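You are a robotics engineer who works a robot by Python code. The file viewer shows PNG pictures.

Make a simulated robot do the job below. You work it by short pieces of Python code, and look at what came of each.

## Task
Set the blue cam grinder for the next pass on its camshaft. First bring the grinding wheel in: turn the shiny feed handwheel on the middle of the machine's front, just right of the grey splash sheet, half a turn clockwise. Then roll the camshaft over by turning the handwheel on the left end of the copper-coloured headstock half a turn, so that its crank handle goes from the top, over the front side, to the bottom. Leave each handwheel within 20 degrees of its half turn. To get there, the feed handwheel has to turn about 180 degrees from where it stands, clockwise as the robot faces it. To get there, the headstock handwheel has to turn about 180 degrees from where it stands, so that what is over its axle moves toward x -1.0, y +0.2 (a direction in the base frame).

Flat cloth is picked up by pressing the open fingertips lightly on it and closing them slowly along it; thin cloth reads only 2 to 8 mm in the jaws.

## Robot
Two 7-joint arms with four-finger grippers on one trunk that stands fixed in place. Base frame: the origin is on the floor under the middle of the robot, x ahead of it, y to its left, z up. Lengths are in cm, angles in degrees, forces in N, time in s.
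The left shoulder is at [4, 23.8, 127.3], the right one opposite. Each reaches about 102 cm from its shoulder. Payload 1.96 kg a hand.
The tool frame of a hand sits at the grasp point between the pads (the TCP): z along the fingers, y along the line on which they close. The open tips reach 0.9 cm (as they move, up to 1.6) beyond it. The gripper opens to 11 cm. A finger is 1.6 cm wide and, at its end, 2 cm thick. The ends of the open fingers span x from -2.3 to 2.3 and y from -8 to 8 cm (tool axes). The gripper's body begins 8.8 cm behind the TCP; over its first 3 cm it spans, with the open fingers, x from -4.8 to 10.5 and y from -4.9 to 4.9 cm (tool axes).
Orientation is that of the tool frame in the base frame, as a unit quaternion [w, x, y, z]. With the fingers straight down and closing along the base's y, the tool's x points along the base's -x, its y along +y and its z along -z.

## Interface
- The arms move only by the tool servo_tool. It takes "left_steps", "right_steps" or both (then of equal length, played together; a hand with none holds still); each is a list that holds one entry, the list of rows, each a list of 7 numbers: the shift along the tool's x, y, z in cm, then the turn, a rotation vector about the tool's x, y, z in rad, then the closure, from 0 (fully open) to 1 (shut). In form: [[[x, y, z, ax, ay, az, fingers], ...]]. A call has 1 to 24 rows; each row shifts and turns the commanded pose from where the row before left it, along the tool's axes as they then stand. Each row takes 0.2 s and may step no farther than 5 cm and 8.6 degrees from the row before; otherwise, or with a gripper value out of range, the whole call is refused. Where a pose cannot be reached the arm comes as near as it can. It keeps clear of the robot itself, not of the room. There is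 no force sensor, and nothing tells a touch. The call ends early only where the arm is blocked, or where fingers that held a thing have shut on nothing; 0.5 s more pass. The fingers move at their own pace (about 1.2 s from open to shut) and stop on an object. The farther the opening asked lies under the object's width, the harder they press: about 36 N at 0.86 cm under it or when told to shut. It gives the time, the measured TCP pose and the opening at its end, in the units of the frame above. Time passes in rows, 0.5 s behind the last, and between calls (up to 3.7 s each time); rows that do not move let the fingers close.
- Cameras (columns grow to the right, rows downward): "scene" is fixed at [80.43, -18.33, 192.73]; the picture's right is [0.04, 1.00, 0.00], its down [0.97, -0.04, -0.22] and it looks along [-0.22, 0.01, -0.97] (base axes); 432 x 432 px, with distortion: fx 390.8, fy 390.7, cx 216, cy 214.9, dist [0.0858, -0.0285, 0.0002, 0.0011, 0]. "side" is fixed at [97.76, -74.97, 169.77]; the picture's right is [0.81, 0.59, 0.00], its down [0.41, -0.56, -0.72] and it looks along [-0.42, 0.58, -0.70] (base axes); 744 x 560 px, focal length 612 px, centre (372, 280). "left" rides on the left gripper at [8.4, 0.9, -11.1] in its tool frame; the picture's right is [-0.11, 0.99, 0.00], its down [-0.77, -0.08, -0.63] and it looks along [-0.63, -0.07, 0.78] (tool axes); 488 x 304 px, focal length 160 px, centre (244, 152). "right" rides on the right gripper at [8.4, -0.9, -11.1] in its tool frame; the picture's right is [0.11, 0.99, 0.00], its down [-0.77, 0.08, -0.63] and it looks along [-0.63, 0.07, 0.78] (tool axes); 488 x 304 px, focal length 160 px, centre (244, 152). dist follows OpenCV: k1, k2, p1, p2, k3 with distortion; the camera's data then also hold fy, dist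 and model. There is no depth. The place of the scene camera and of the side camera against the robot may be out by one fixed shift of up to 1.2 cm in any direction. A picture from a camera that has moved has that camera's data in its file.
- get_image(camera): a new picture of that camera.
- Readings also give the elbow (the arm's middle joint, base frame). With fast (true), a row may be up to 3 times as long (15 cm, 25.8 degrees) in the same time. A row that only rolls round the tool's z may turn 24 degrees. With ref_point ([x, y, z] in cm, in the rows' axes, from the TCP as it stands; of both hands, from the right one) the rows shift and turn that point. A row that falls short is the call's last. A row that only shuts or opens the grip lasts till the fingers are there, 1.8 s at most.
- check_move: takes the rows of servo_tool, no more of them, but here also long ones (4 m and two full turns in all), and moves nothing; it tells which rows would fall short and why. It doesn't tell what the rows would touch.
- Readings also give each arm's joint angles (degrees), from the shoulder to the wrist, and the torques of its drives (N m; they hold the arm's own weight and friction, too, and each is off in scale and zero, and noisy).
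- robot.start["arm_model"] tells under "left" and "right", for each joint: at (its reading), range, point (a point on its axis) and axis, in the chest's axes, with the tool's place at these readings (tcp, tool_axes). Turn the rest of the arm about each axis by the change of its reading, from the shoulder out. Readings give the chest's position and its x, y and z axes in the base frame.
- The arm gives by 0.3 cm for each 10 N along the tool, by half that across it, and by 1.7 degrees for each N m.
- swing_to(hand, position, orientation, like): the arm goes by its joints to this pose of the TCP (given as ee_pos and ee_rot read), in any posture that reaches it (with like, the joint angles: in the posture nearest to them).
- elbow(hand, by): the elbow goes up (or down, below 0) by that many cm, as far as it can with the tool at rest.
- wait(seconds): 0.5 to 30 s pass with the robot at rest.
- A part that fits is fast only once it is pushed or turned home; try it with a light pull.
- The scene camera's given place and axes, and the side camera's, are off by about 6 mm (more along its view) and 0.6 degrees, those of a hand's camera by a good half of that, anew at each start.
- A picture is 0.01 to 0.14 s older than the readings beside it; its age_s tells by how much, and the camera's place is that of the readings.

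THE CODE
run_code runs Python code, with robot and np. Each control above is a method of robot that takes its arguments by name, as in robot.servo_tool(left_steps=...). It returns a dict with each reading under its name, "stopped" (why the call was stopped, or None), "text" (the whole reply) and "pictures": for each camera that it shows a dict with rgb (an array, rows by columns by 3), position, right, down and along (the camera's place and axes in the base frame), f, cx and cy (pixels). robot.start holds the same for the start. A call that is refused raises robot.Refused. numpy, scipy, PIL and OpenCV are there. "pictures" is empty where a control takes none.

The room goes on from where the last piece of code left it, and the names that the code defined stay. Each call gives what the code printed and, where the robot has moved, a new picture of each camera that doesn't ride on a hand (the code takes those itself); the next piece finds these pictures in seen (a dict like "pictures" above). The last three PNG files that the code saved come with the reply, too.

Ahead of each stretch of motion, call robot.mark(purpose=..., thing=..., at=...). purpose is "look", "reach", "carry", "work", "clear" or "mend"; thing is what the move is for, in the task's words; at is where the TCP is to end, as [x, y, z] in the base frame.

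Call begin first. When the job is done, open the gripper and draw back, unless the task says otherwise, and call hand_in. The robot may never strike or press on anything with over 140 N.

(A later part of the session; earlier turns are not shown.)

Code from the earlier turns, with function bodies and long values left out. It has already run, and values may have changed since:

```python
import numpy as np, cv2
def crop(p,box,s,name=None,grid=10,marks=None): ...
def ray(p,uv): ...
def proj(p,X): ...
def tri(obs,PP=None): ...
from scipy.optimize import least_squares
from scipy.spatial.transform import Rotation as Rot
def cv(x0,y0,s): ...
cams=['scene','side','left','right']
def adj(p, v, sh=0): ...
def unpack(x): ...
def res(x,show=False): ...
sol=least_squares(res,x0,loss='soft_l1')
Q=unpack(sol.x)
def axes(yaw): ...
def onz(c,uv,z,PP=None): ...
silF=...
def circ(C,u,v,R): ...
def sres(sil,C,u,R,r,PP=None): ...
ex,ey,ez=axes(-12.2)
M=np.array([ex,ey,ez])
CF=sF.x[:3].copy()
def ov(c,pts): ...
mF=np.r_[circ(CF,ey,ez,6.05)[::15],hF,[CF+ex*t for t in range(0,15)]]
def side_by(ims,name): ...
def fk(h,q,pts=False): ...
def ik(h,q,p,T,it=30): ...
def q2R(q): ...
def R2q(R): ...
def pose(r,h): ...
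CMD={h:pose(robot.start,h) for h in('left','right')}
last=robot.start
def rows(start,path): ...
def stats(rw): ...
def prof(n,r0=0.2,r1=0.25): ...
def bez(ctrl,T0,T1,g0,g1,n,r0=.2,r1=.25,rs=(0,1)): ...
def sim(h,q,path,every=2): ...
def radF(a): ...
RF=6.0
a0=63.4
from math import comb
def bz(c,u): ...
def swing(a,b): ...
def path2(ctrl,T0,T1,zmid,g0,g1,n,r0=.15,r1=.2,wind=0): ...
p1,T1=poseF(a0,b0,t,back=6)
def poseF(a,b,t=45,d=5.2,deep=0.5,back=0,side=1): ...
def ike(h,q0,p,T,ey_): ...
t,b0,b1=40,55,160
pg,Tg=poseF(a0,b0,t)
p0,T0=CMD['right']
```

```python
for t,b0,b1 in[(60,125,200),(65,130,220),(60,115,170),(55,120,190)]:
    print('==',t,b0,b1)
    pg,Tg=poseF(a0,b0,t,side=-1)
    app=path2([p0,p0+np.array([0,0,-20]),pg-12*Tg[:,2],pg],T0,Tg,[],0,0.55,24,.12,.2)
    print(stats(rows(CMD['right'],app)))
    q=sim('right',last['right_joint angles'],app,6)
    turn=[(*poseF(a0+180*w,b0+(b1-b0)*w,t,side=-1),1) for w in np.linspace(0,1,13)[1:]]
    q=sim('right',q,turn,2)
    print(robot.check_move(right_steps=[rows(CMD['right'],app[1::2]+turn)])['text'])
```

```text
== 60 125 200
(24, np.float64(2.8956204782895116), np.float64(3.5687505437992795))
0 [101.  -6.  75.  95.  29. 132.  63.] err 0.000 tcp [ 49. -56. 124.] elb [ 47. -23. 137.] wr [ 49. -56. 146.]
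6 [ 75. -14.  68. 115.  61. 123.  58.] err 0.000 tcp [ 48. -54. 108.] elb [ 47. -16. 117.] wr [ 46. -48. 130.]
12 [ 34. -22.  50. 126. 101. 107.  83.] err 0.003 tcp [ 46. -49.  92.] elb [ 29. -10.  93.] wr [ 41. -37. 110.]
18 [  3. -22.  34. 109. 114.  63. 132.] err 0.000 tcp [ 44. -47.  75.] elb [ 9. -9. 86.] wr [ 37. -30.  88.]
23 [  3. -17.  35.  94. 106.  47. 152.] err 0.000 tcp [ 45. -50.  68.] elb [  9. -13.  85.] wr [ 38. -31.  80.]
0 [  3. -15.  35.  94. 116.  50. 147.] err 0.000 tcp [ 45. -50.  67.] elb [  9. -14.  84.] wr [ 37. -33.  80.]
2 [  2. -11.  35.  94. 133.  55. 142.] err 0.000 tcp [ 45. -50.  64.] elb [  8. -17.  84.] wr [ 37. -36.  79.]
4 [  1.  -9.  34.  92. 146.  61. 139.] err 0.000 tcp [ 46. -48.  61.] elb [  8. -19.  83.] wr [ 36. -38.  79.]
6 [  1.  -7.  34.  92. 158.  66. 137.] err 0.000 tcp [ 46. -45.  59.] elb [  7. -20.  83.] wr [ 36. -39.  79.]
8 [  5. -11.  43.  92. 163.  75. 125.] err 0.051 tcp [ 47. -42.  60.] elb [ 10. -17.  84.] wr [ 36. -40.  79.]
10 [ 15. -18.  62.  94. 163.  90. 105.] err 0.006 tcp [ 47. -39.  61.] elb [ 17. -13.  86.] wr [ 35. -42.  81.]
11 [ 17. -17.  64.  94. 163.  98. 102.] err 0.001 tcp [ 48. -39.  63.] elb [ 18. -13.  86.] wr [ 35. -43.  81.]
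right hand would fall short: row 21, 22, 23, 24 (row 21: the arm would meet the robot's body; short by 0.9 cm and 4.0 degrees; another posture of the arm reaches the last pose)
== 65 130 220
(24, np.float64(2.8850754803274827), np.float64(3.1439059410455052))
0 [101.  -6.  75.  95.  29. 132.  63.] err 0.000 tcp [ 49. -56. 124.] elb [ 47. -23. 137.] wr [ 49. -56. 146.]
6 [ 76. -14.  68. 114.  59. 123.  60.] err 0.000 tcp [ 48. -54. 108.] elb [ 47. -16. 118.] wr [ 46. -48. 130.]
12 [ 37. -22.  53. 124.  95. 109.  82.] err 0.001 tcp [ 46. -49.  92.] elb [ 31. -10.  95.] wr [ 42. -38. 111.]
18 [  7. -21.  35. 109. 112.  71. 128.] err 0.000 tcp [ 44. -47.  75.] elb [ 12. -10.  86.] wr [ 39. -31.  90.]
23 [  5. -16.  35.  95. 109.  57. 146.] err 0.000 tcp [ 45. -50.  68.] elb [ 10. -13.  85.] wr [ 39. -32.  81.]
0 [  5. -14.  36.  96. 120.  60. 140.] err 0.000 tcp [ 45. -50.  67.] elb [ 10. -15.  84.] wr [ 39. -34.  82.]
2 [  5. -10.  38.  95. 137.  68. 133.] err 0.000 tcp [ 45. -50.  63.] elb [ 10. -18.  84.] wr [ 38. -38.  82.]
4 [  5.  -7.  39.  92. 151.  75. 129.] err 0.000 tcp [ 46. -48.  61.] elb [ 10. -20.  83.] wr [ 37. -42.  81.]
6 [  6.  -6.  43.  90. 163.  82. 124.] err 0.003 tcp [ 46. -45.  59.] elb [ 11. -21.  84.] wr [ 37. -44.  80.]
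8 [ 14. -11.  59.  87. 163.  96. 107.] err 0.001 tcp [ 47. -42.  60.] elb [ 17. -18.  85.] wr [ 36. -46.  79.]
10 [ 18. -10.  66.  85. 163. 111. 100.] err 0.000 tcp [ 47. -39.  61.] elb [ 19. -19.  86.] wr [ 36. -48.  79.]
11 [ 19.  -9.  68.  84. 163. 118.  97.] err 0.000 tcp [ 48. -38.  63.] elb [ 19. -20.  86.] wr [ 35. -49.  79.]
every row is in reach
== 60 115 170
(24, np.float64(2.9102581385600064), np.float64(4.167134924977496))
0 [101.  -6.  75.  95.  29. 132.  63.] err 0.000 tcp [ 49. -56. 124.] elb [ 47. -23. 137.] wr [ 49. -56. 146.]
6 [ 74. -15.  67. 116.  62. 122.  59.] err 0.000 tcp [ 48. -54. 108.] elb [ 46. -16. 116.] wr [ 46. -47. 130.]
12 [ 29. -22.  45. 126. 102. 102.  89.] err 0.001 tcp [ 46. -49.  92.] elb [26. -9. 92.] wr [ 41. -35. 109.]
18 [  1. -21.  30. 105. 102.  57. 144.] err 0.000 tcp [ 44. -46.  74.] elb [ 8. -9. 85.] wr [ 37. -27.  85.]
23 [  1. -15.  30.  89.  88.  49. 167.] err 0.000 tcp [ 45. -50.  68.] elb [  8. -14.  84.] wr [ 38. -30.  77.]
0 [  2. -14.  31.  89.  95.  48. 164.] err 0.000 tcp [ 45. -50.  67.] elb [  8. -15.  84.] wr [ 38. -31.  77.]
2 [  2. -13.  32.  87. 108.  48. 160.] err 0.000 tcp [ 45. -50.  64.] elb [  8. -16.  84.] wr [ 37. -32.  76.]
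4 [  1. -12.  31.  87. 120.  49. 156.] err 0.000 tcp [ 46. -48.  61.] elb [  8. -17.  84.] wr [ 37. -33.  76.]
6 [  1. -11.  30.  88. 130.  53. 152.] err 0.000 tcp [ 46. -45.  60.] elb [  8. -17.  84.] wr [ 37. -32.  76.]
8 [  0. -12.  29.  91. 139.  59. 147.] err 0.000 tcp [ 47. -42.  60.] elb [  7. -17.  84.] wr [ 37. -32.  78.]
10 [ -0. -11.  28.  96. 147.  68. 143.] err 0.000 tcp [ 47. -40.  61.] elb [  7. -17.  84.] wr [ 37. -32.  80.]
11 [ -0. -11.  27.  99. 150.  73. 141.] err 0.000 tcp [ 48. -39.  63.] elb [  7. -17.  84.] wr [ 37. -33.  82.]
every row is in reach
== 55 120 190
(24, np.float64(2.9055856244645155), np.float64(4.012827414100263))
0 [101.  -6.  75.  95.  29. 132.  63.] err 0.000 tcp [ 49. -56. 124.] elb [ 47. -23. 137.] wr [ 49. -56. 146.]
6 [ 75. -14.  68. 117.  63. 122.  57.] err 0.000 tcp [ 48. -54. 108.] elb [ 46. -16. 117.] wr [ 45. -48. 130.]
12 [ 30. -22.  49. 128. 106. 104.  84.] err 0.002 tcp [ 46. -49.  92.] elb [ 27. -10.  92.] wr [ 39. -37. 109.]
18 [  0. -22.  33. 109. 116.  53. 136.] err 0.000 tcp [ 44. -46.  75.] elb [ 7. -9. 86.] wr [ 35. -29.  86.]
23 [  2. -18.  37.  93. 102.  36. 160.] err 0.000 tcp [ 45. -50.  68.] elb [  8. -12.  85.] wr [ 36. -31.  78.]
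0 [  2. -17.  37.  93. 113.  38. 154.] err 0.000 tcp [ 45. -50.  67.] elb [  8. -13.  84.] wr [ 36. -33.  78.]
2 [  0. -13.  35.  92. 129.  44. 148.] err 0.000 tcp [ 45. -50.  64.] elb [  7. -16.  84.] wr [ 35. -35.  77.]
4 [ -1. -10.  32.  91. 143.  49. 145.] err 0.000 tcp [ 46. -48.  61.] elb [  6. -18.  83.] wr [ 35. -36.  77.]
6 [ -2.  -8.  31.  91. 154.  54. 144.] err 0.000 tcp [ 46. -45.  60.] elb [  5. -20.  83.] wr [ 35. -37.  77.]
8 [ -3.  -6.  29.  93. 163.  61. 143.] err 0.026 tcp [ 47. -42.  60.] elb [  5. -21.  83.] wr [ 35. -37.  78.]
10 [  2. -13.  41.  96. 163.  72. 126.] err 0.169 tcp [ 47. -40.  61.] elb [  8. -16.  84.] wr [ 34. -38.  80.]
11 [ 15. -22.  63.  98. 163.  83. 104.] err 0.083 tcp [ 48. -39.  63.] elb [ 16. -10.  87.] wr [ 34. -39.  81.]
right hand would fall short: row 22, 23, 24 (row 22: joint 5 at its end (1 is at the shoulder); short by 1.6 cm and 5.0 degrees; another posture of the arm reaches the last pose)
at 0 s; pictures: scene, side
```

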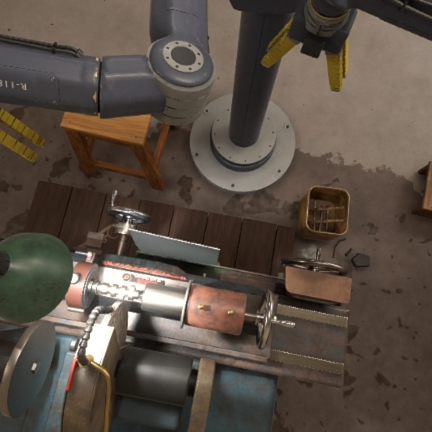

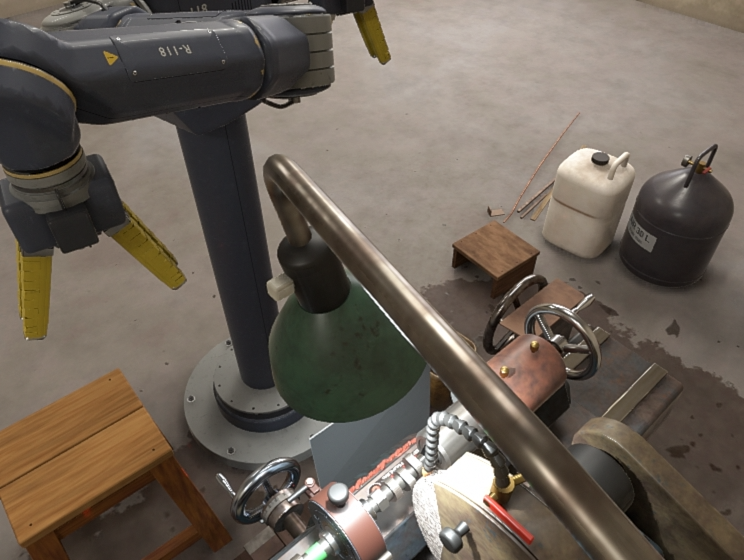

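```python
for t,b0,b1,zm in[(68,128,200,[]),(68,128,200,[[0,0,-1]]),(68,128,200,[[.3,0.1,-1]]),(68,128,185,[[0,0,-1]])]:
    print('==',t,b0,b1,zm)
    pg,Tg=poseF(a0,b0,t,side=-1)
    app=path2([p0,p0+np.array([0,0,-20]),pg-10*Tg[:,2],pg],T0,Tg,zm,0,0.55,24,.12,.2)
    print(stats(rows(CMD['right'],app)))
    q=sim('right',last['right_joint angles'],app,6)
    turn=[(*poseF(a0+180*w,b0+(b1-b0)*w,t,side=-1),1) for w in np.linspace(0,1,13)[1:]]
    q=sim('right',q,turn,4)
    print(robot.check_move(right_steps=[rows(CMD['right'],app[1::2]+turn)]))
```

```text
== 68 128 200 []
(24, np.float64(2.866260573625105), np.float64(3.174584944292913))
0 [101.  -6.  75.  95.  29. 132.  63.] err 0.000 tcp [ 49. -56. 124.] elb [ 47. -23. 137.] wr [ 49. -56. 146.]
6 [ 75. -13.  67. 113.  59. 123.  61.] err 0.000 tcp [ 48. -54. 108.] elb [ 47. -17. 118.] wr [ 47. -49. 130.]
12 [ 38. -21.  52. 122.  93. 108.  84.] err 0.000 tcp [ 46. -50.  92.] elb [ 31. -10.  95.] wr [ 43. -38. 111.]
18 [  9. -21.  36. 107. 107.  72. 129.] err 0.000 tcp [ 45. -47.  75.] elb [ 13. -10.  86.] wr [ 40. -31.  90.]
23 [  6. -16.  35.  93. 103.  60. 148.] err 0.000 tcp [ 45. -50.  68.] elb [ 11. -13.  85.] wr [ 40. -31.  81.]
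0 [  6. -15.  36.  94. 112.  61. 143.] err 0.000 tcp [ 45. -50.  67.] elb [ 11. -14.  85.] wr [ 40. -33.  81.]
4 [  6. -10.  39.  91. 138.  71. 133.] err 0.000 tcp [ 46. -48.  61.] elb [ 11. -18.  84.] wr [ 39. -38.  80.]
8 [  7.  -8.  40.  91. 157.  85. 126.] err 0.000 tcp [ 47. -42.  60.] elb [ 12. -19.  84.] wr [ 38. -41.  81.]
11 [ 10.  -9.  47.  93. 163. 103. 116.] err 0.000 tcp [ 48. -39.  63.] elb [ 14. -19.  84.] wr [ 38. -44.  83.]
{'stopped': None, 'text': 'every row is in reach', 'every row is in reach': '', 'pictures': {}}
== 68 128 200 [[0, 0, -1]]
(24, np.float64(2.866260573625104), np.float64(4.908742598753858))
0 [102.  -5.  75.  95.  28. 132.  63.] err 0.000 tcp [ 49. -56. 124.] elb [ 47. -23. 137.] wr [ 49. -56. 146.]
6 [ 83. -10.  76. 107.  50. 126.  58.] err 0.000 tcp [ 48. -54. 108.] elb [ 48. -19. 123.] wr [ 48. -53. 131.]
12 [ 52. -20.  66. 117.  83. 117.  69.] err 0.000 tcp [ 46. -50.  92.] elb [ 38. -12. 102.] wr [ 45. -43. 114.]
18 [ 12. -22.  40. 109. 110.  78. 120.] err 0.000 tcp [ 45. -47.  75.] elb [16. -9. 87.] wr [ 41. -32.  92.]
23 [  7. -18.  37.  93. 103.  57. 147.] err 0.000 tcp [ 45. -50.  68.] elb [ 12. -12.  85.] wr [ 40. -31.  81.]
0 [  7. -16.  38.  94. 112.  59. 142.] err 0.000 tcp [ 45. -50.  67.] elb [ 12. -13.  85.] wr [ 40. -33.  81.]
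4 [  7. -12.  41.  91. 138.  70. 131.] err 0.000 tcp [ 46. -48.  61.] elb [ 12. -17.  84.] wr [ 39. -38.  80.]
8 [  8. -10.  42.  91. 156.  85. 124.] err 0.000 tcp [ 47. -42.  60.] elb [ 12. -19.  84.] wr [ 38. -41.  81.]
11 [ 10.  -9.  47.  93. 163. 103. 116.] err 0.000 tcp [ 48. -39.  63.] elb [ 14. -19.  84.] wr [ 38. -44.  83.]
{'stopped': None, 'text': 'every row is in reach', 'every row is in reach': '', 'pictures': {}}
== 68 128 200 [[0.3, 0.1, -1]]
(24, np.float64(2.866260573625104), np.float64(5.260181072370335))
0 [102.  -5.  75.  95.  29. 132.  63.] err 0.000 tcp [ 49. -56. 124.] elb [ 47. -23. 137.] wr [ 49. -56. 146.]
6 [ 85.  -9.  79. 111.  54. 127.  52.] err 0.000 tcp [ 48. -54. 108.] elb [ 48. -20. 124.] wr [ 45. -54. 131.]
12 [ 55. -20.  73. 122.  92. 118.  60.] err 0.000 tcp [ 46. -50.  92.] elb [ 39. -12. 103.] wr [ 41. -45. 113.]
18 [ 11. -22.  41. 111. 118.  75. 118.] err 0.001 tcp [ 45. -47.  75.] elb [14. -9. 87.] wr [ 39. -33.  92.]
23 [  9. -20.  40.  93. 103.  54. 146.] err 0.000 tcp [ 45. -50.  68.] elb [ 13. -11.  86.] wr [ 40. -31.  81.]
0 [  9. -18.  41.  94. 112.  57. 141.] err 0.000 tcp [ 45. -50.  67.] elb [ 13. -12.  85.] wr [ 40. -33.  81.]
4 [  9. -13.  44.  91. 138.  69. 129.] err 0.000 tcp [ 46. -48.  61.] elb [ 13. -16.  85.] wr [ 39. -38.  80.]
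8 [  9. -11.  45.  91. 155.  85. 121.] err 0.000 tcp [ 47. -42.  60.] elb [ 13. -18.  84.] wr [ 38. -41.  81.]
11 [ 10.  -9.  47.  93. 163. 103. 116.] err 0.000 tcp [ 48. -39.  63.] elb [ 14. -19.  84.] wr [ 38. -44.  83.]
{'stopped': None, 'text': 'every row is in reach', 'every row is in reach': '', 'pictures': {}}
== 68 128 185 [[0, 0, -1]]
(24, np.float64(2.866260573625104), np.float64(4.908742598753858))
0 [102.  -5.  75.  95.  28. 132.  63.] err 0.000 tcp [ 49. -56. 124.] elb [ 47. -23. 137.] wr [ 49. -56. 146.]
6 [ 83. -10.  76. 107.  50. 126.  58.] err 0.000 tcp [ 48. -54. 108.] elb [ 48. -19. 123.] wr [ 48. -53. 131.]
12 [ 52. -20.  66. 117.  83. 117.  69.] err 0.000 tcp [ 46. -50.  92.] elb [ 38. -12. 102.] wr [ 45. -43. 114.]
18 [ 12. -22.  40. 109. 110.  78. 120.] err 0.000 tcp [ 45. -47.  75.] elb [16. -9. 87.] wr [ 41. -32.  92.]
23 [  7. -18.  37.  93. 103.  57. 147.] err 0.000 tcp [ 45. -50.  68.] elb [ 12. -12.  85.] wr [ 40. -31.  81.]
0 [  7. -17.  38.  93. 110.  59. 144.] err 0.000 tcp [ 45. -50.  67.] elb [ 12. -13.  85.] wr [ 40. -33.  81.]
4 [  7. -13.  40.  90. 132.  65. 136.] err 0.000 tcp [ 46. -48.  61.] elb [ 12. -16.  84.] wr [ 39. -36.  80.]
8 [  7. -13.  40.  91. 146.  77. 129.] err 0.000 tcp [ 47. -42.  60.] elb [ 12. -16.  84.] wr [ 39. -37.  80.]
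11 [  7. -12.  40.  97. 153.  92. 124.] err 0.000 tcp [ 48. -39.  63.] elb [ 12. -17.  84.] wr [ 39. -39.  84.]
{'stopped': None, 'text': 'every row is in reach', 'every row is in reach': '', 'pictures': {}}
at 0 s; pictures: scene, side
```

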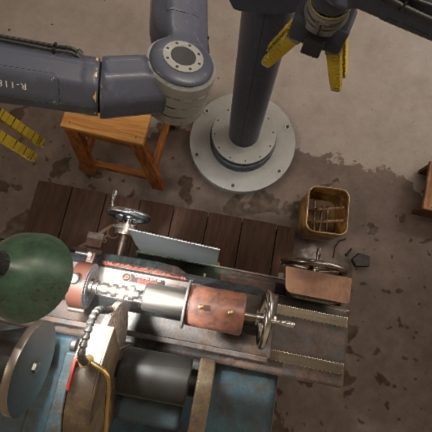

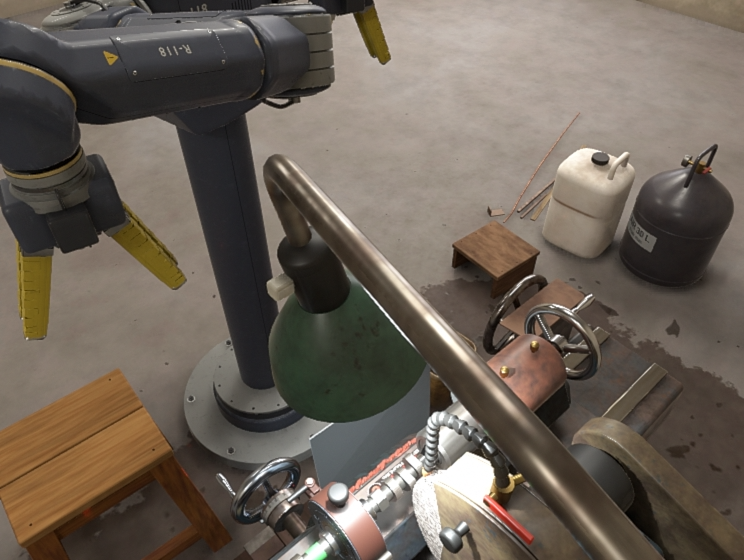

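```python
LOG=[]
def go(h,path):
    global last
    rw=rows(CMD[h],path);print(stats(rw))
    r=robot.servo_tool(**{h+'_steps':[rw]});last=r;LOG.append(r)
    print(r['text'])
    if r['stopped'] is None: CMD[h]=(path[-1][0],path[-1][1])
    p,T=pose(r,h);print('stopped',r['stopped'],'err pos',p-path[-1][0],'tool',T.T@(p-path[-1][0]),'rot',np.degrees(Rot.from_matrix(path[-1][1].T@T).as_rotvec()))
    return r
def snap(c):
    p=robot.get_image(camera=c)['pictures'][c];i=cams.index(c)
    q=adj(p,sol.x[6*i:6*i+6],sol.x[24:27] if i<2 else 0);q['raw']=p;return q
tF,b0,b1=66,128,190
pg,Tg=poseF(a0,b0,tF,d=5.2,side=-1,back=4.5)
app=path2([p0,p0+np.array([0,0,-20]),pg-7*Tg[:,2],pg],T0,Tg,[],0,0.55,22,.15,.22)
chk=robot.check_move(right_steps=[rows(CMD['right'],app)])['text'];print(chk)
if chk.startswith('every'):
    robot.mark(purpose='reach',thing='crank handle of the feed handwheel',at=[float(v) for v in poseF(a0,b0,tF,side=-1)[0]])
    go('right',app)
    V1={c:snap(c) for c in('right','side','scene')}
    def ov2(p,pts): return [tuple(q) for q in proj(p,pts)]
    crop(V1['right'],(0,0,488,304),3,'a.png',grid=20,marks=ov2(V1['right'],mF))
    crop(V1['side'],(160,380,340,550),6,'b.png',marks=ov2(V1['side'],mF))
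```

```text
every row is in reach
(22, np.float64(3.093428742080003), np.float64(3.62586703898651))
time_s: 5.3
left_ee_pos: [36.59, 0.81, 124.02]
left_ee_rot: [-0.002, 0.206, 0.978, -0.001]
left_finger_gap: 11.0
left_joint angles: [105.4, 16.4, -72.8, 122.6, -108.4, 123.3, -136.2]
left_joint torques: [23.93, 0.42, 9.54, -4.99, -0.19, -0.06, 0.33]
left_elbow: [45.31, 33.18, 139.88]
right_ee_pos: [44.11, -45.9, 70.84]
right_ee_rot: [0.139, 0.004, 0.884, -0.447]
right_finger_gap: 5.02
right_joint angles: [-3.7, -1.5, 7.8, 100.4, 102.1, 87.4, 151.7]
right_joint torques: [11.47, 1.81, -0.54, 9.03, -1.29, -0.35, 0.03]
right_elbow: [4.4, -23.07, 83.14]
right joints allow a turn about the tool's z of: [20.0, -360.0]
chest position: [-0.02, 0.03, 127.27]
chest axes: [[1.0, 0.0, 0.0], [0.0, 1.0, 0.0], [0.0, 0.0, 1.0]]
stopped None err pos [0.   0.12 0.11] tool [-0.05 -0.02 -0.15] rot [0.09 0.19 0.05]
at 5 s; pictures: scene, side, a.png, b.png
```

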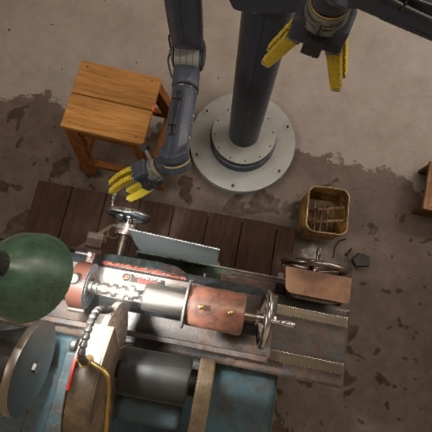

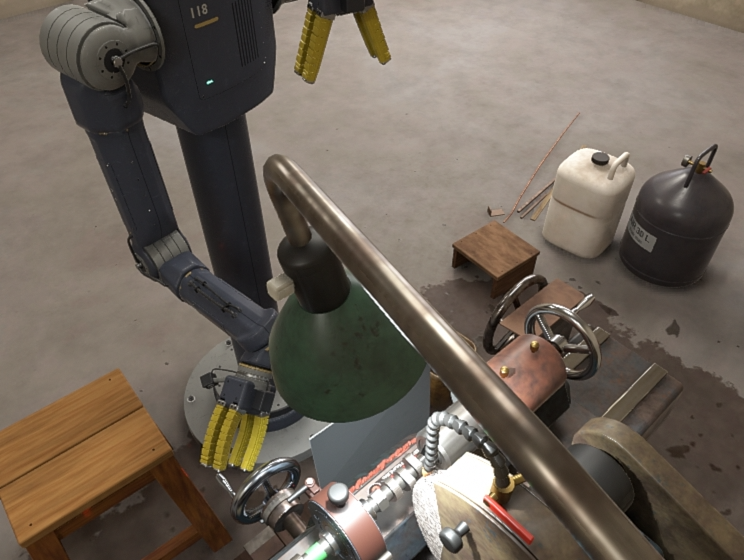

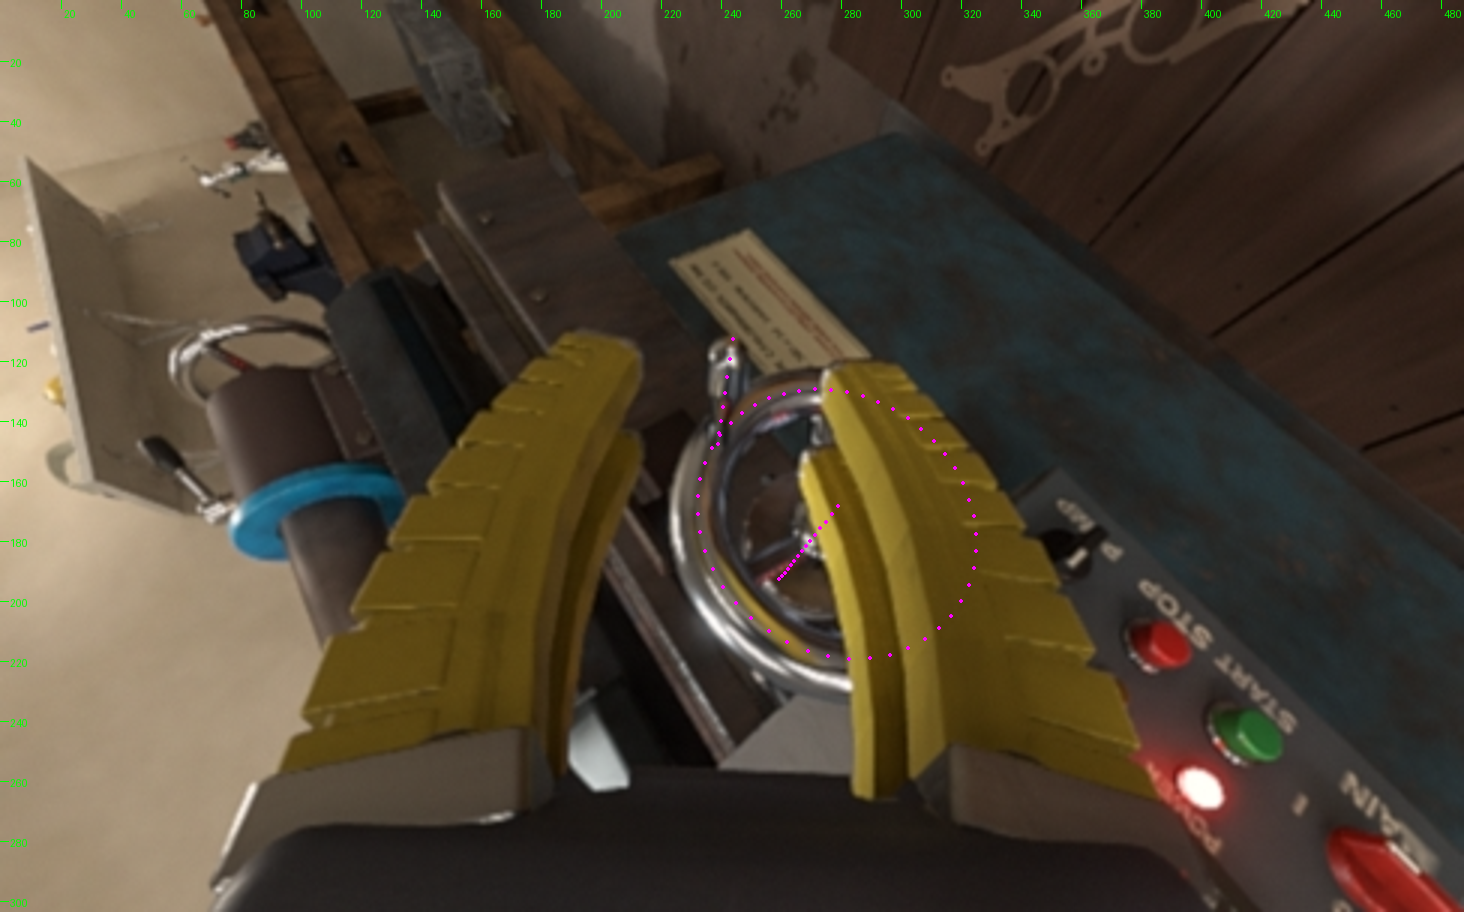

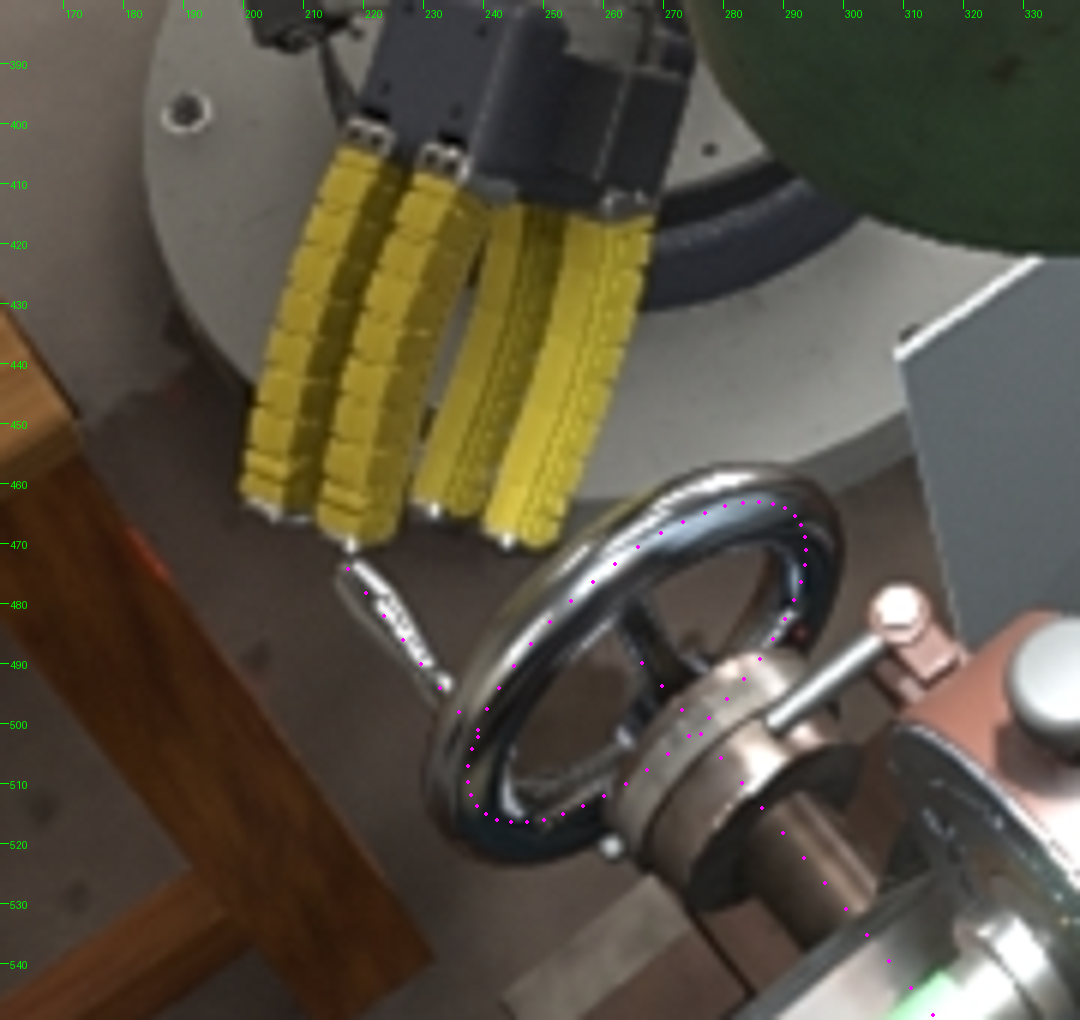

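```python
crop(V1['right'],(200,100,310,245),8,'a.png')
crop(V1['right'],(200,60,310,140),10,'b.png')
pr,Tr=pose(last,'right')
tips=np.array([pr+Tr@np.array([x,y,z]) for x in(-2.3,-.7,.7,2.3) for y in(-2.5,2.5,-4.5,4.5) for z in (1.5,)]+[pr])
side_by([crop(V1['side'],(180,430,280,510),8,marks=ov2(V1['side'],tips)),crop(V1['scene'],(95,155,160,220),10,marks=ov2(V1['scene'],tips))],'c.png')
print(proj(V1['right'],tips))
```

```text
[[213.99 154.84]
 [263.12 158.77]
 [193.76 153.22]
 [282.21 160.3 ]
 [213.83 141.92]
 [266.17 146.4 ]
 [192.24 140.08]
 [286.46 148.14]
 [213.68 129.12]
 [269.17 134.17]
 [190.73 127.04]
 [290.66 136.12]
 [213.47 112.41]
 [273.09 118.25]
 [188.76 109.99]
 [296.11 120.5 ]
 [240.8  148.07]]
at 5 s; pictures: a.png, b.png, c.png
```

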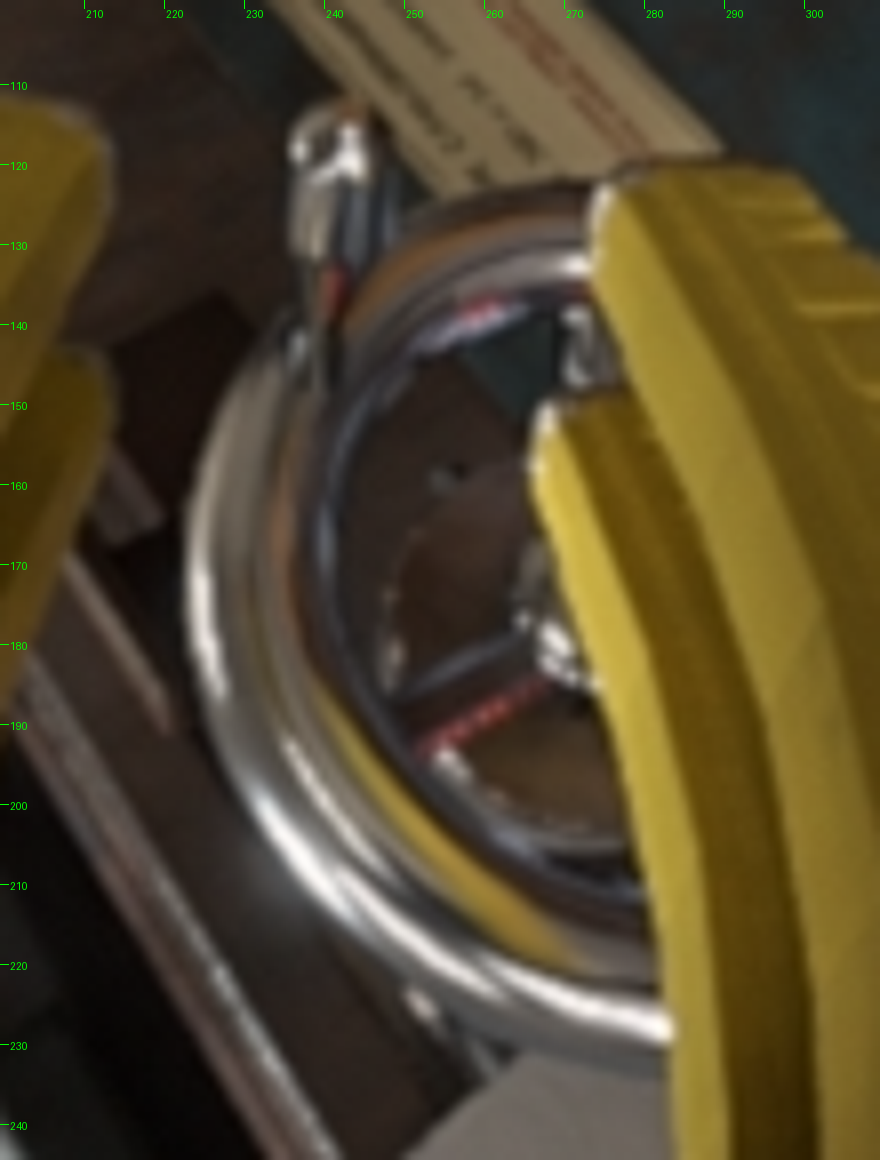

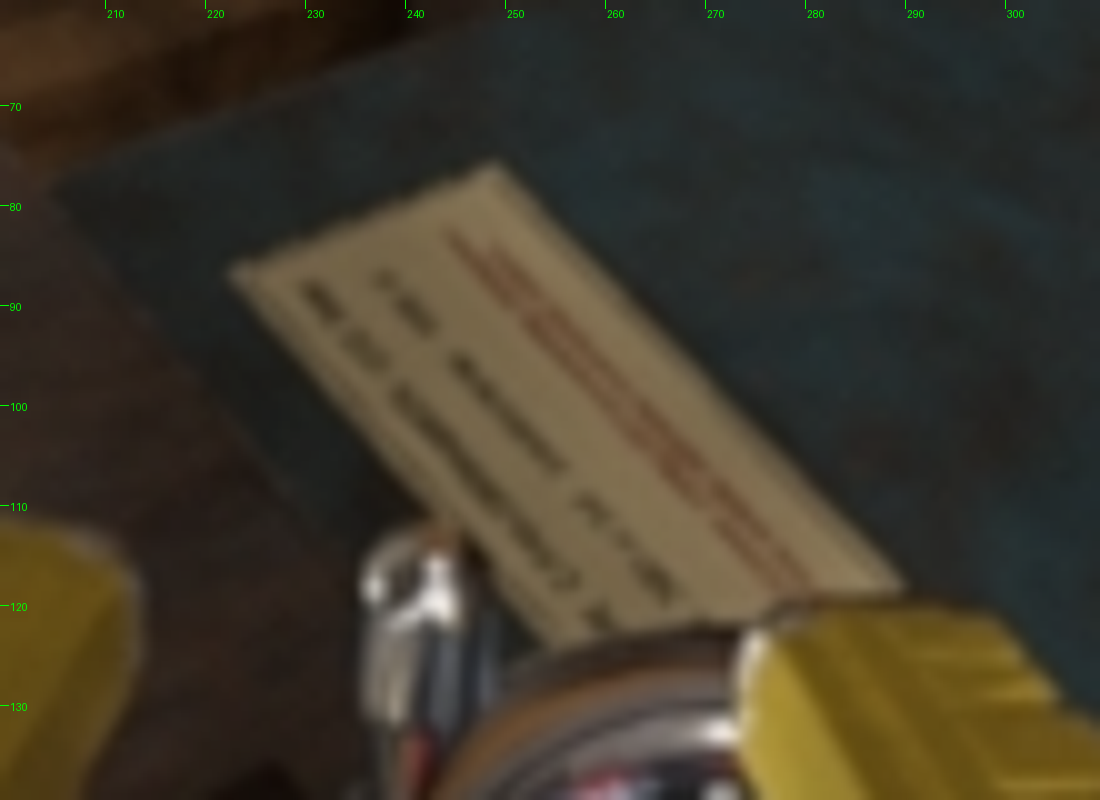

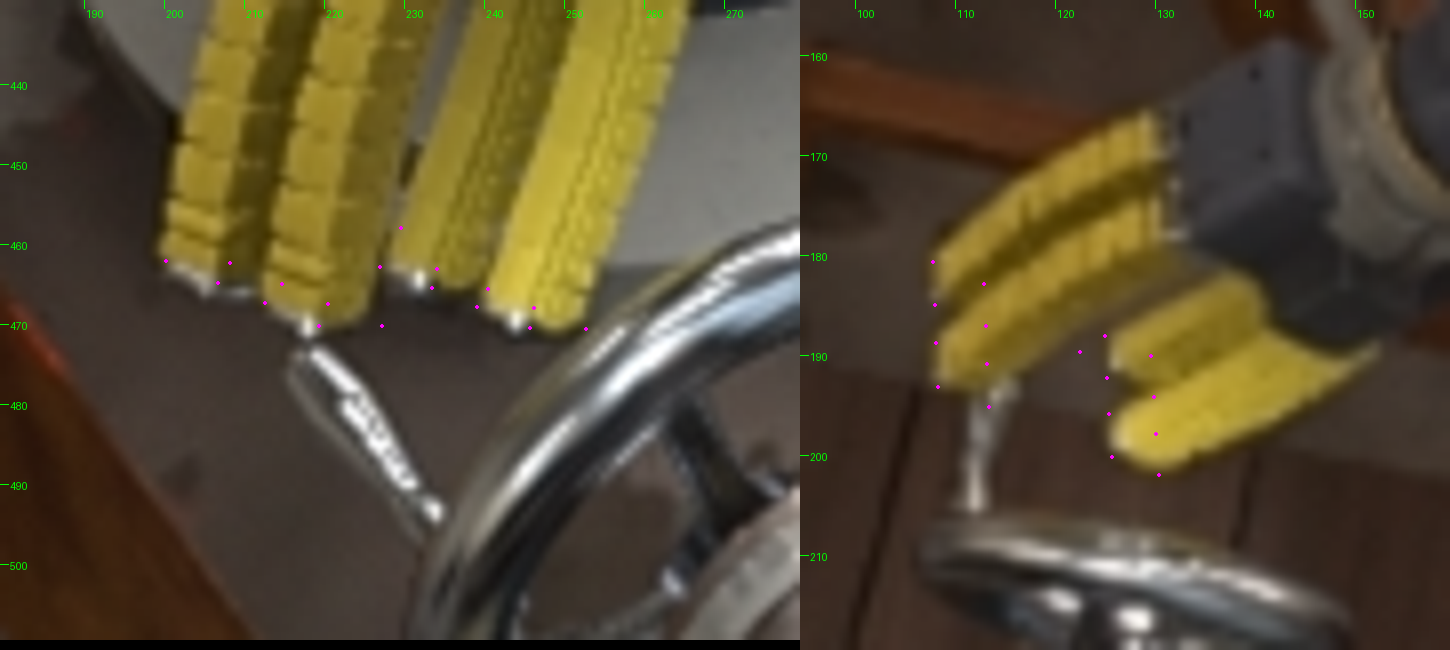

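```python
n1=cv(200,100,8)
PP=dict(Q);PP['near']=V1['right']
sil2={'side':silF['side'],'scene':silF['scene'],'near':[n1(*q) for q in [(183,570),(190,490),(222,385),(265,320),(440,205),(500,188),(580,180),(195,690),(235,810),(310,920),(400,985),(520,1048),(650,1080),(345,560),(360,450),(420,360),(540,310),(375,680),(470,810)]]}
s2=least_squares(lambda x:sres(sil2,x[:3],ey,x[3],x[4],PP),[51,-44,66,6,1],loss='soft_l1',f_scale=0.1);print(s2.x,s2.fun)
X,e=tri({'near':(242.3,117),'side':(217.5,474.5),'scene':(115,189.7)},PP);print(X,e,M@(X-s2.x[:3]))
X2,e=tri({'near':(242.3,124),'side':(222,480.5),'scene':(113.8,194.3)},PP);print(X2,e,M@(X2-s2.x[:3]))
for Y in(X,X2):
    v=M@(Y-s2.x[:3]);print(np.hypot(v[1],v[2]),np.degrees(np.arctan2(-v[1],v[2])),Tr.T@(Y-pr))
print('handle dia',13.7/160*((X2-V1['right']['position'])@V1['right']['along']))
```

```text
[ 51.36 -44.98  65.9    6.05   1.2 ] [-0.05 -0.21 -0.26 -0.08  0.05 -0.07 -0.1  -0.14 -0.13  0.    0.12  0.16
  0.07  0.07  0.03  0.13 -0.04 -0.1  -0.23 -0.17 -0.01 -0.03  0.22  0.34
  0.23 -0.01  0.03 -0.16  0.02 -0.12  0.37 -0.09 -0.08 -0.02 -0.02 -0.09
 -0.07 -0.04 -0.01  0.15  0.25  0.15  0.17  0.23  0.19  0.12 -0.04 -0.06
  0.13 -0.07]
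[ 43.54 -48.73  68.75] {'near': array([-1. , -1.6]), 'side': array([ 0.4, -0.4]), 'scene': array([0.2, 0.3])} [-6.85 -5.32  2.85]
[ 44.94 -49.1   68.53] {'near': array([-0.8, -0.8]), 'side': array([0.2, 0.1]), 'scene': array([0.3, 0.1])} [-5.4  -5.38  2.63]
6.031926292748063 61.82039101181211 [ 1.4  -0.13  3.27]
5.991915329442971 63.96542701072612 [0.15 0.01 4.03]
handle dia 1.4254933815041222
at 5 s; pictures: none, as the robot has not moved
```

```python
CF=np.array([51.35,-45.0,65.87]);a0=63.0
def pF(a,b,**k): return poseF(a,b,tF,d=5.1,deep=0.3,side=-1,**k)
pg,Tg=pF(a0,b0)
pc,Tc=CMD['right']
path=bez([pc,pg],Tc,Tg,0.55,0.68,6,.3,.4)+[(pg,Tg,0.93)]
robot.mark(purpose='reach',thing='crank handle of the feed handwheel',at=[float(v) for v in pg])
go('right',path)
V2={c:snap(c) for c in('right','side','scene')}
def hmF(a): return np.array([CF+RF*radF(a)-t*ex for t in range(8)])
def showF(V,a):
    m=np.r_[circ(CF,ey,ez,6.05)[::20],hmF(a)]
    crop(V['right'],(140,60,350,260),5,'a.png',grid=20,marks=ov2(V['right'],m))
    side_by([crop(V['side'],(180,420,320,550),7,marks=ov2(V['side'],m)),crop(V['scene'],(90,160,170,240),9,marks=ov2(V['scene'],m))],'b.png')
showF(V2,a0)
for bb in(185,195,205):
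    turn=[(*pF(a0+180*w,b0+(bb-b0)*w),.93) for w in prof(24,.1,.1)]
    print(bb,robot.check_move(right_steps=[rows(CMD['right'],turn)])['text'])
```

```text
(7, np.float64(1.0785503395568574), np.float64(1.1283059123719637e-14))
time_s: 7.6
left_ee_pos: [36.59, 0.81, 124.02]
left_ee_rot: [-0.002, 0.206, 0.978, -0.001]
left_finger_gap: 11.0
left_joint angles: [105.4, 16.4, -72.8, 122.6, -108.3, 123.3, -136.2]
left_joint torques: [24.16, 0.15, 9.19, -4.81, -0.27, -0.06, 0.34]
left_elbow: [45.31, 33.18, 139.88]
right_ee_pos: [45.31, -49.27, 68.44]
right_ee_rot: [0.141, 0.0, 0.883, -0.447]
right_finger_gap: 0.87
right_joint angles: [-2.1, 2.2, 8.8, 94.2, 106.1, 83.3, 156.0]
right_joint torques: [12.09, 4.32, -0.71, 8.15, -1.22, -0.39, 0.07]
right_elbow: [5.59, -25.9, 83.21]
right joints allow a turn about the tool's z of: [20.0, -360.0]
chest position: [-0.02, 0.03, 127.27]
chest axes: [[1.0, 0.0, 0.0], [0.0, 1.0, 0.0], [0.0, 0.0, 1.0]]
stopped None err pos [0.   0.11 0.01] tool [-0.02  0.06 -0.1 ] rot [ 0.08 -0.23 -0.26]
185 every row is in reach
195 every row is in reach
205 every row is in reach
at 8 s; pictures: scene, side, a.png, b.png
```

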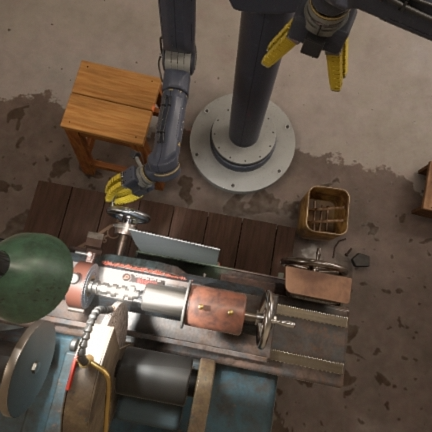

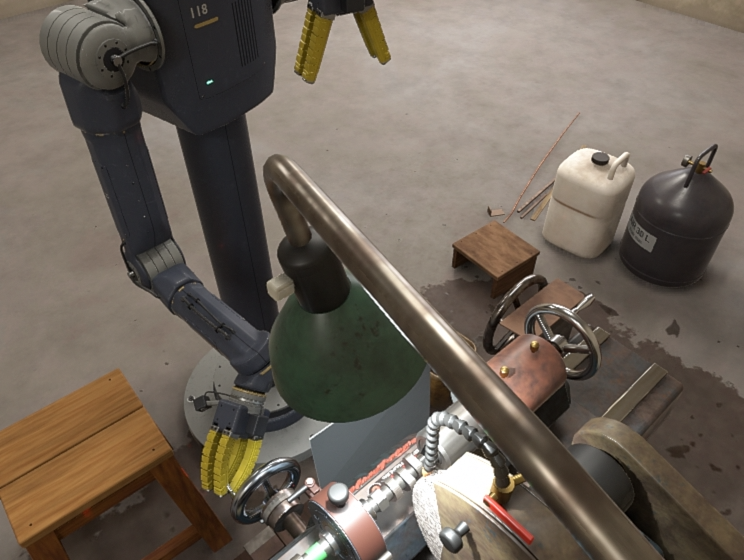

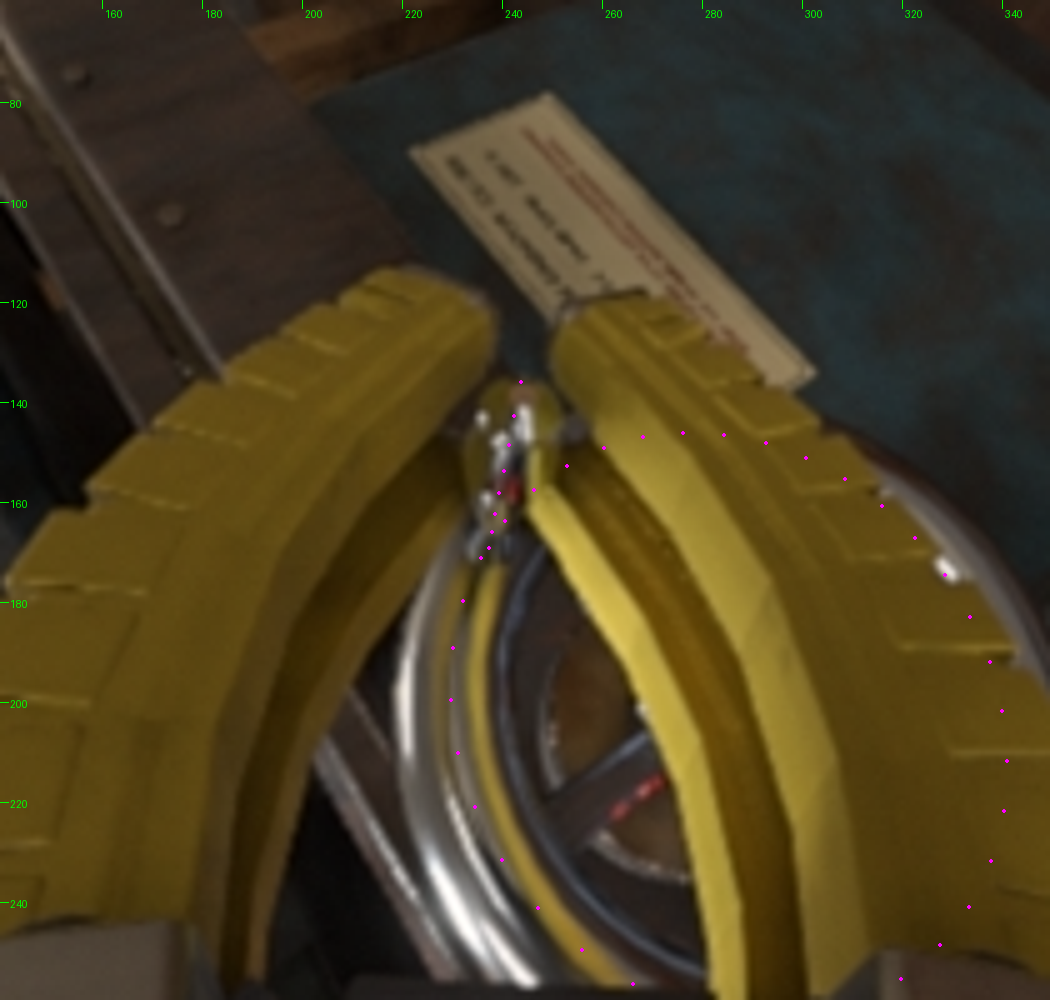

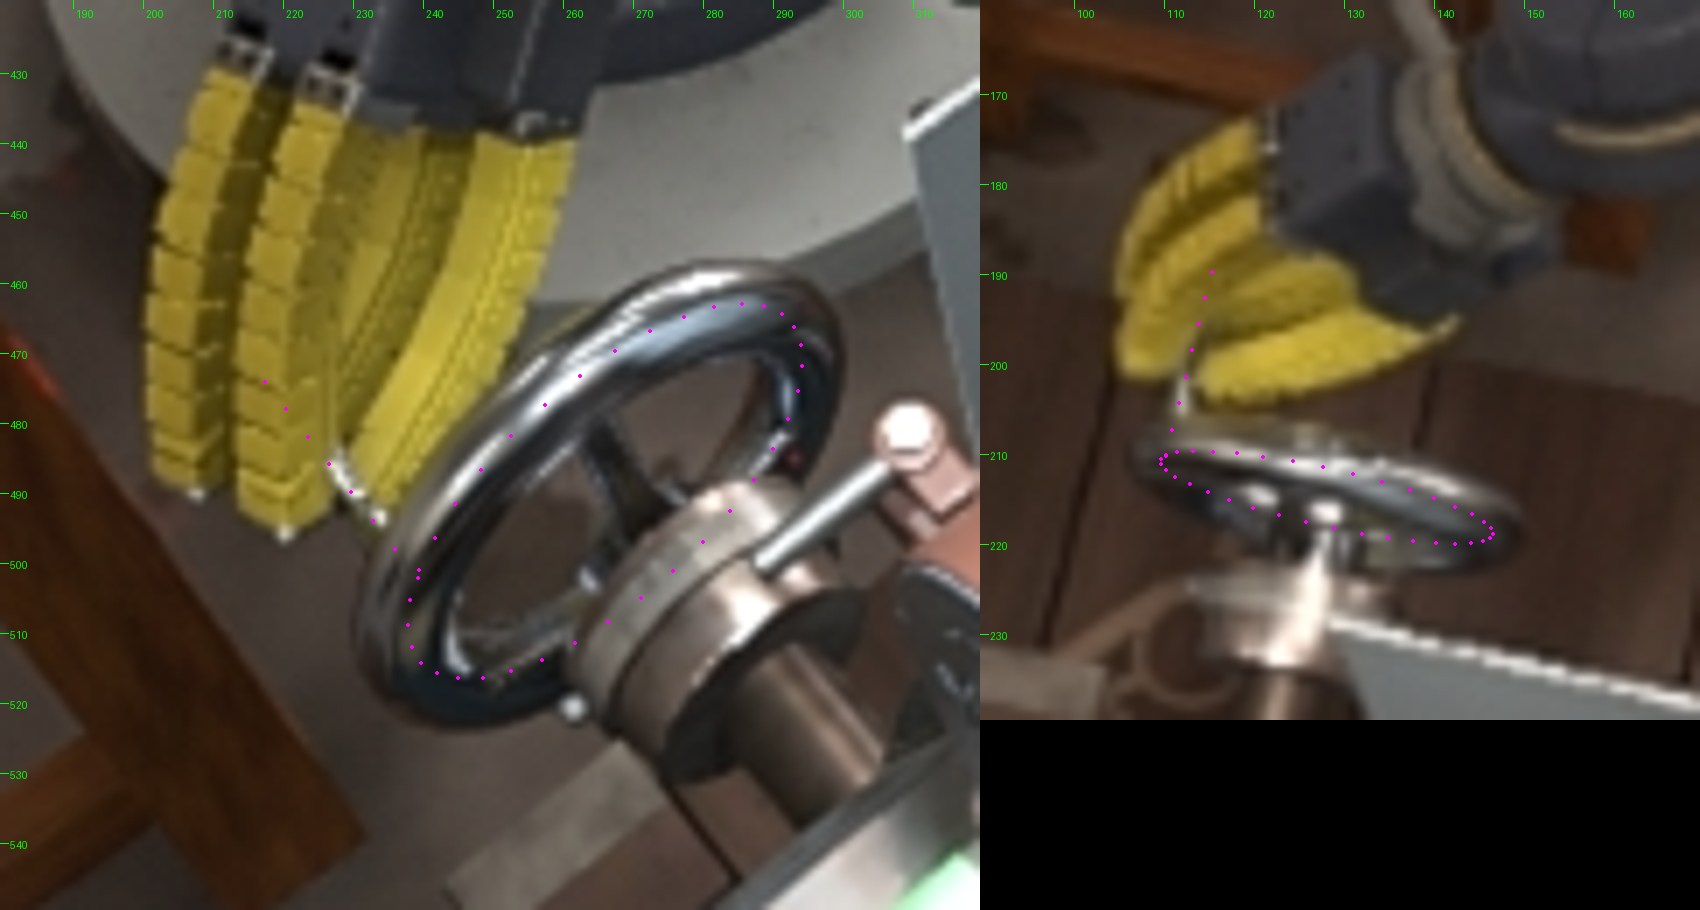

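```python
b1=200
def pw(w,**k): return pF(a0+180*w,b0+(b1-b0)*w,**k)
turn=[(*pw(0),1.0)]+[(*pw(w/3),1.0) for w in prof(9,.3,.2)]
robot.mark(purpose='work',thing='feed handwheel',at=[float(v) for v in pw(1)[0]])
go('right',turn)
V3={c:snap(c) for c in('right','side','scene')}
showF(V3,a0+60)
```

```text
(10, np.float64(0.9395873110038935), np.float64(3.540983606557378))
time_s: 9.8
left_ee_pos: [36.58, 0.81, 124.02]
left_ee_rot: [-0.002, 0.206, 0.978, -0.001]
left_finger_gap: 11.0
left_joint angles: [105.4, 16.4, -72.8, 122.6, -108.3, 123.3, -136.2]
left_joint torques: [24.53, -0.09, 9.39, -5.01, -0.27, -0.07, 0.37]
left_elbow: [45.31, 33.18, 139.88]
right_ee_pos: [45.28, -50.29, 66.67]
right_ee_rot: [0.155, 0.024, 0.911, -0.381]
right_finger_gap: 0.0
right_joint angles: [-2.3, 4.0, 11.2, 94.7, 117.8, 82.1, 155.6]
right_joint torques: [11.62, 2.97, -2.53, 7.61, -0.32, -0.46, 0.1]
right_elbow: [5.66, -27.67, 83.43]
right joints allow a turn about the tool's z of: [20.0, -360.0]
chest position: [-0.03, 0.03, 127.27]
chest axes: [[1.0, 0.0002, 0.0001], [-0.0002, 1.0, 0.0], [-0.0001, 0.0, 1.0]]
stopped in row 5 (right hand): the held thing left the tool; the commanded pose is now the measured one
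stopped stopped in row 5 (right hand): the held thing left the tool; the commanded pose is now the measured one err pos [-0.11 -1.3   4.31] tool [-1.09 -3.9  -1.97] rot [14.26 -0.06 -5.82]
at 10 s; pictures: scene, side, a.png, b.png
```

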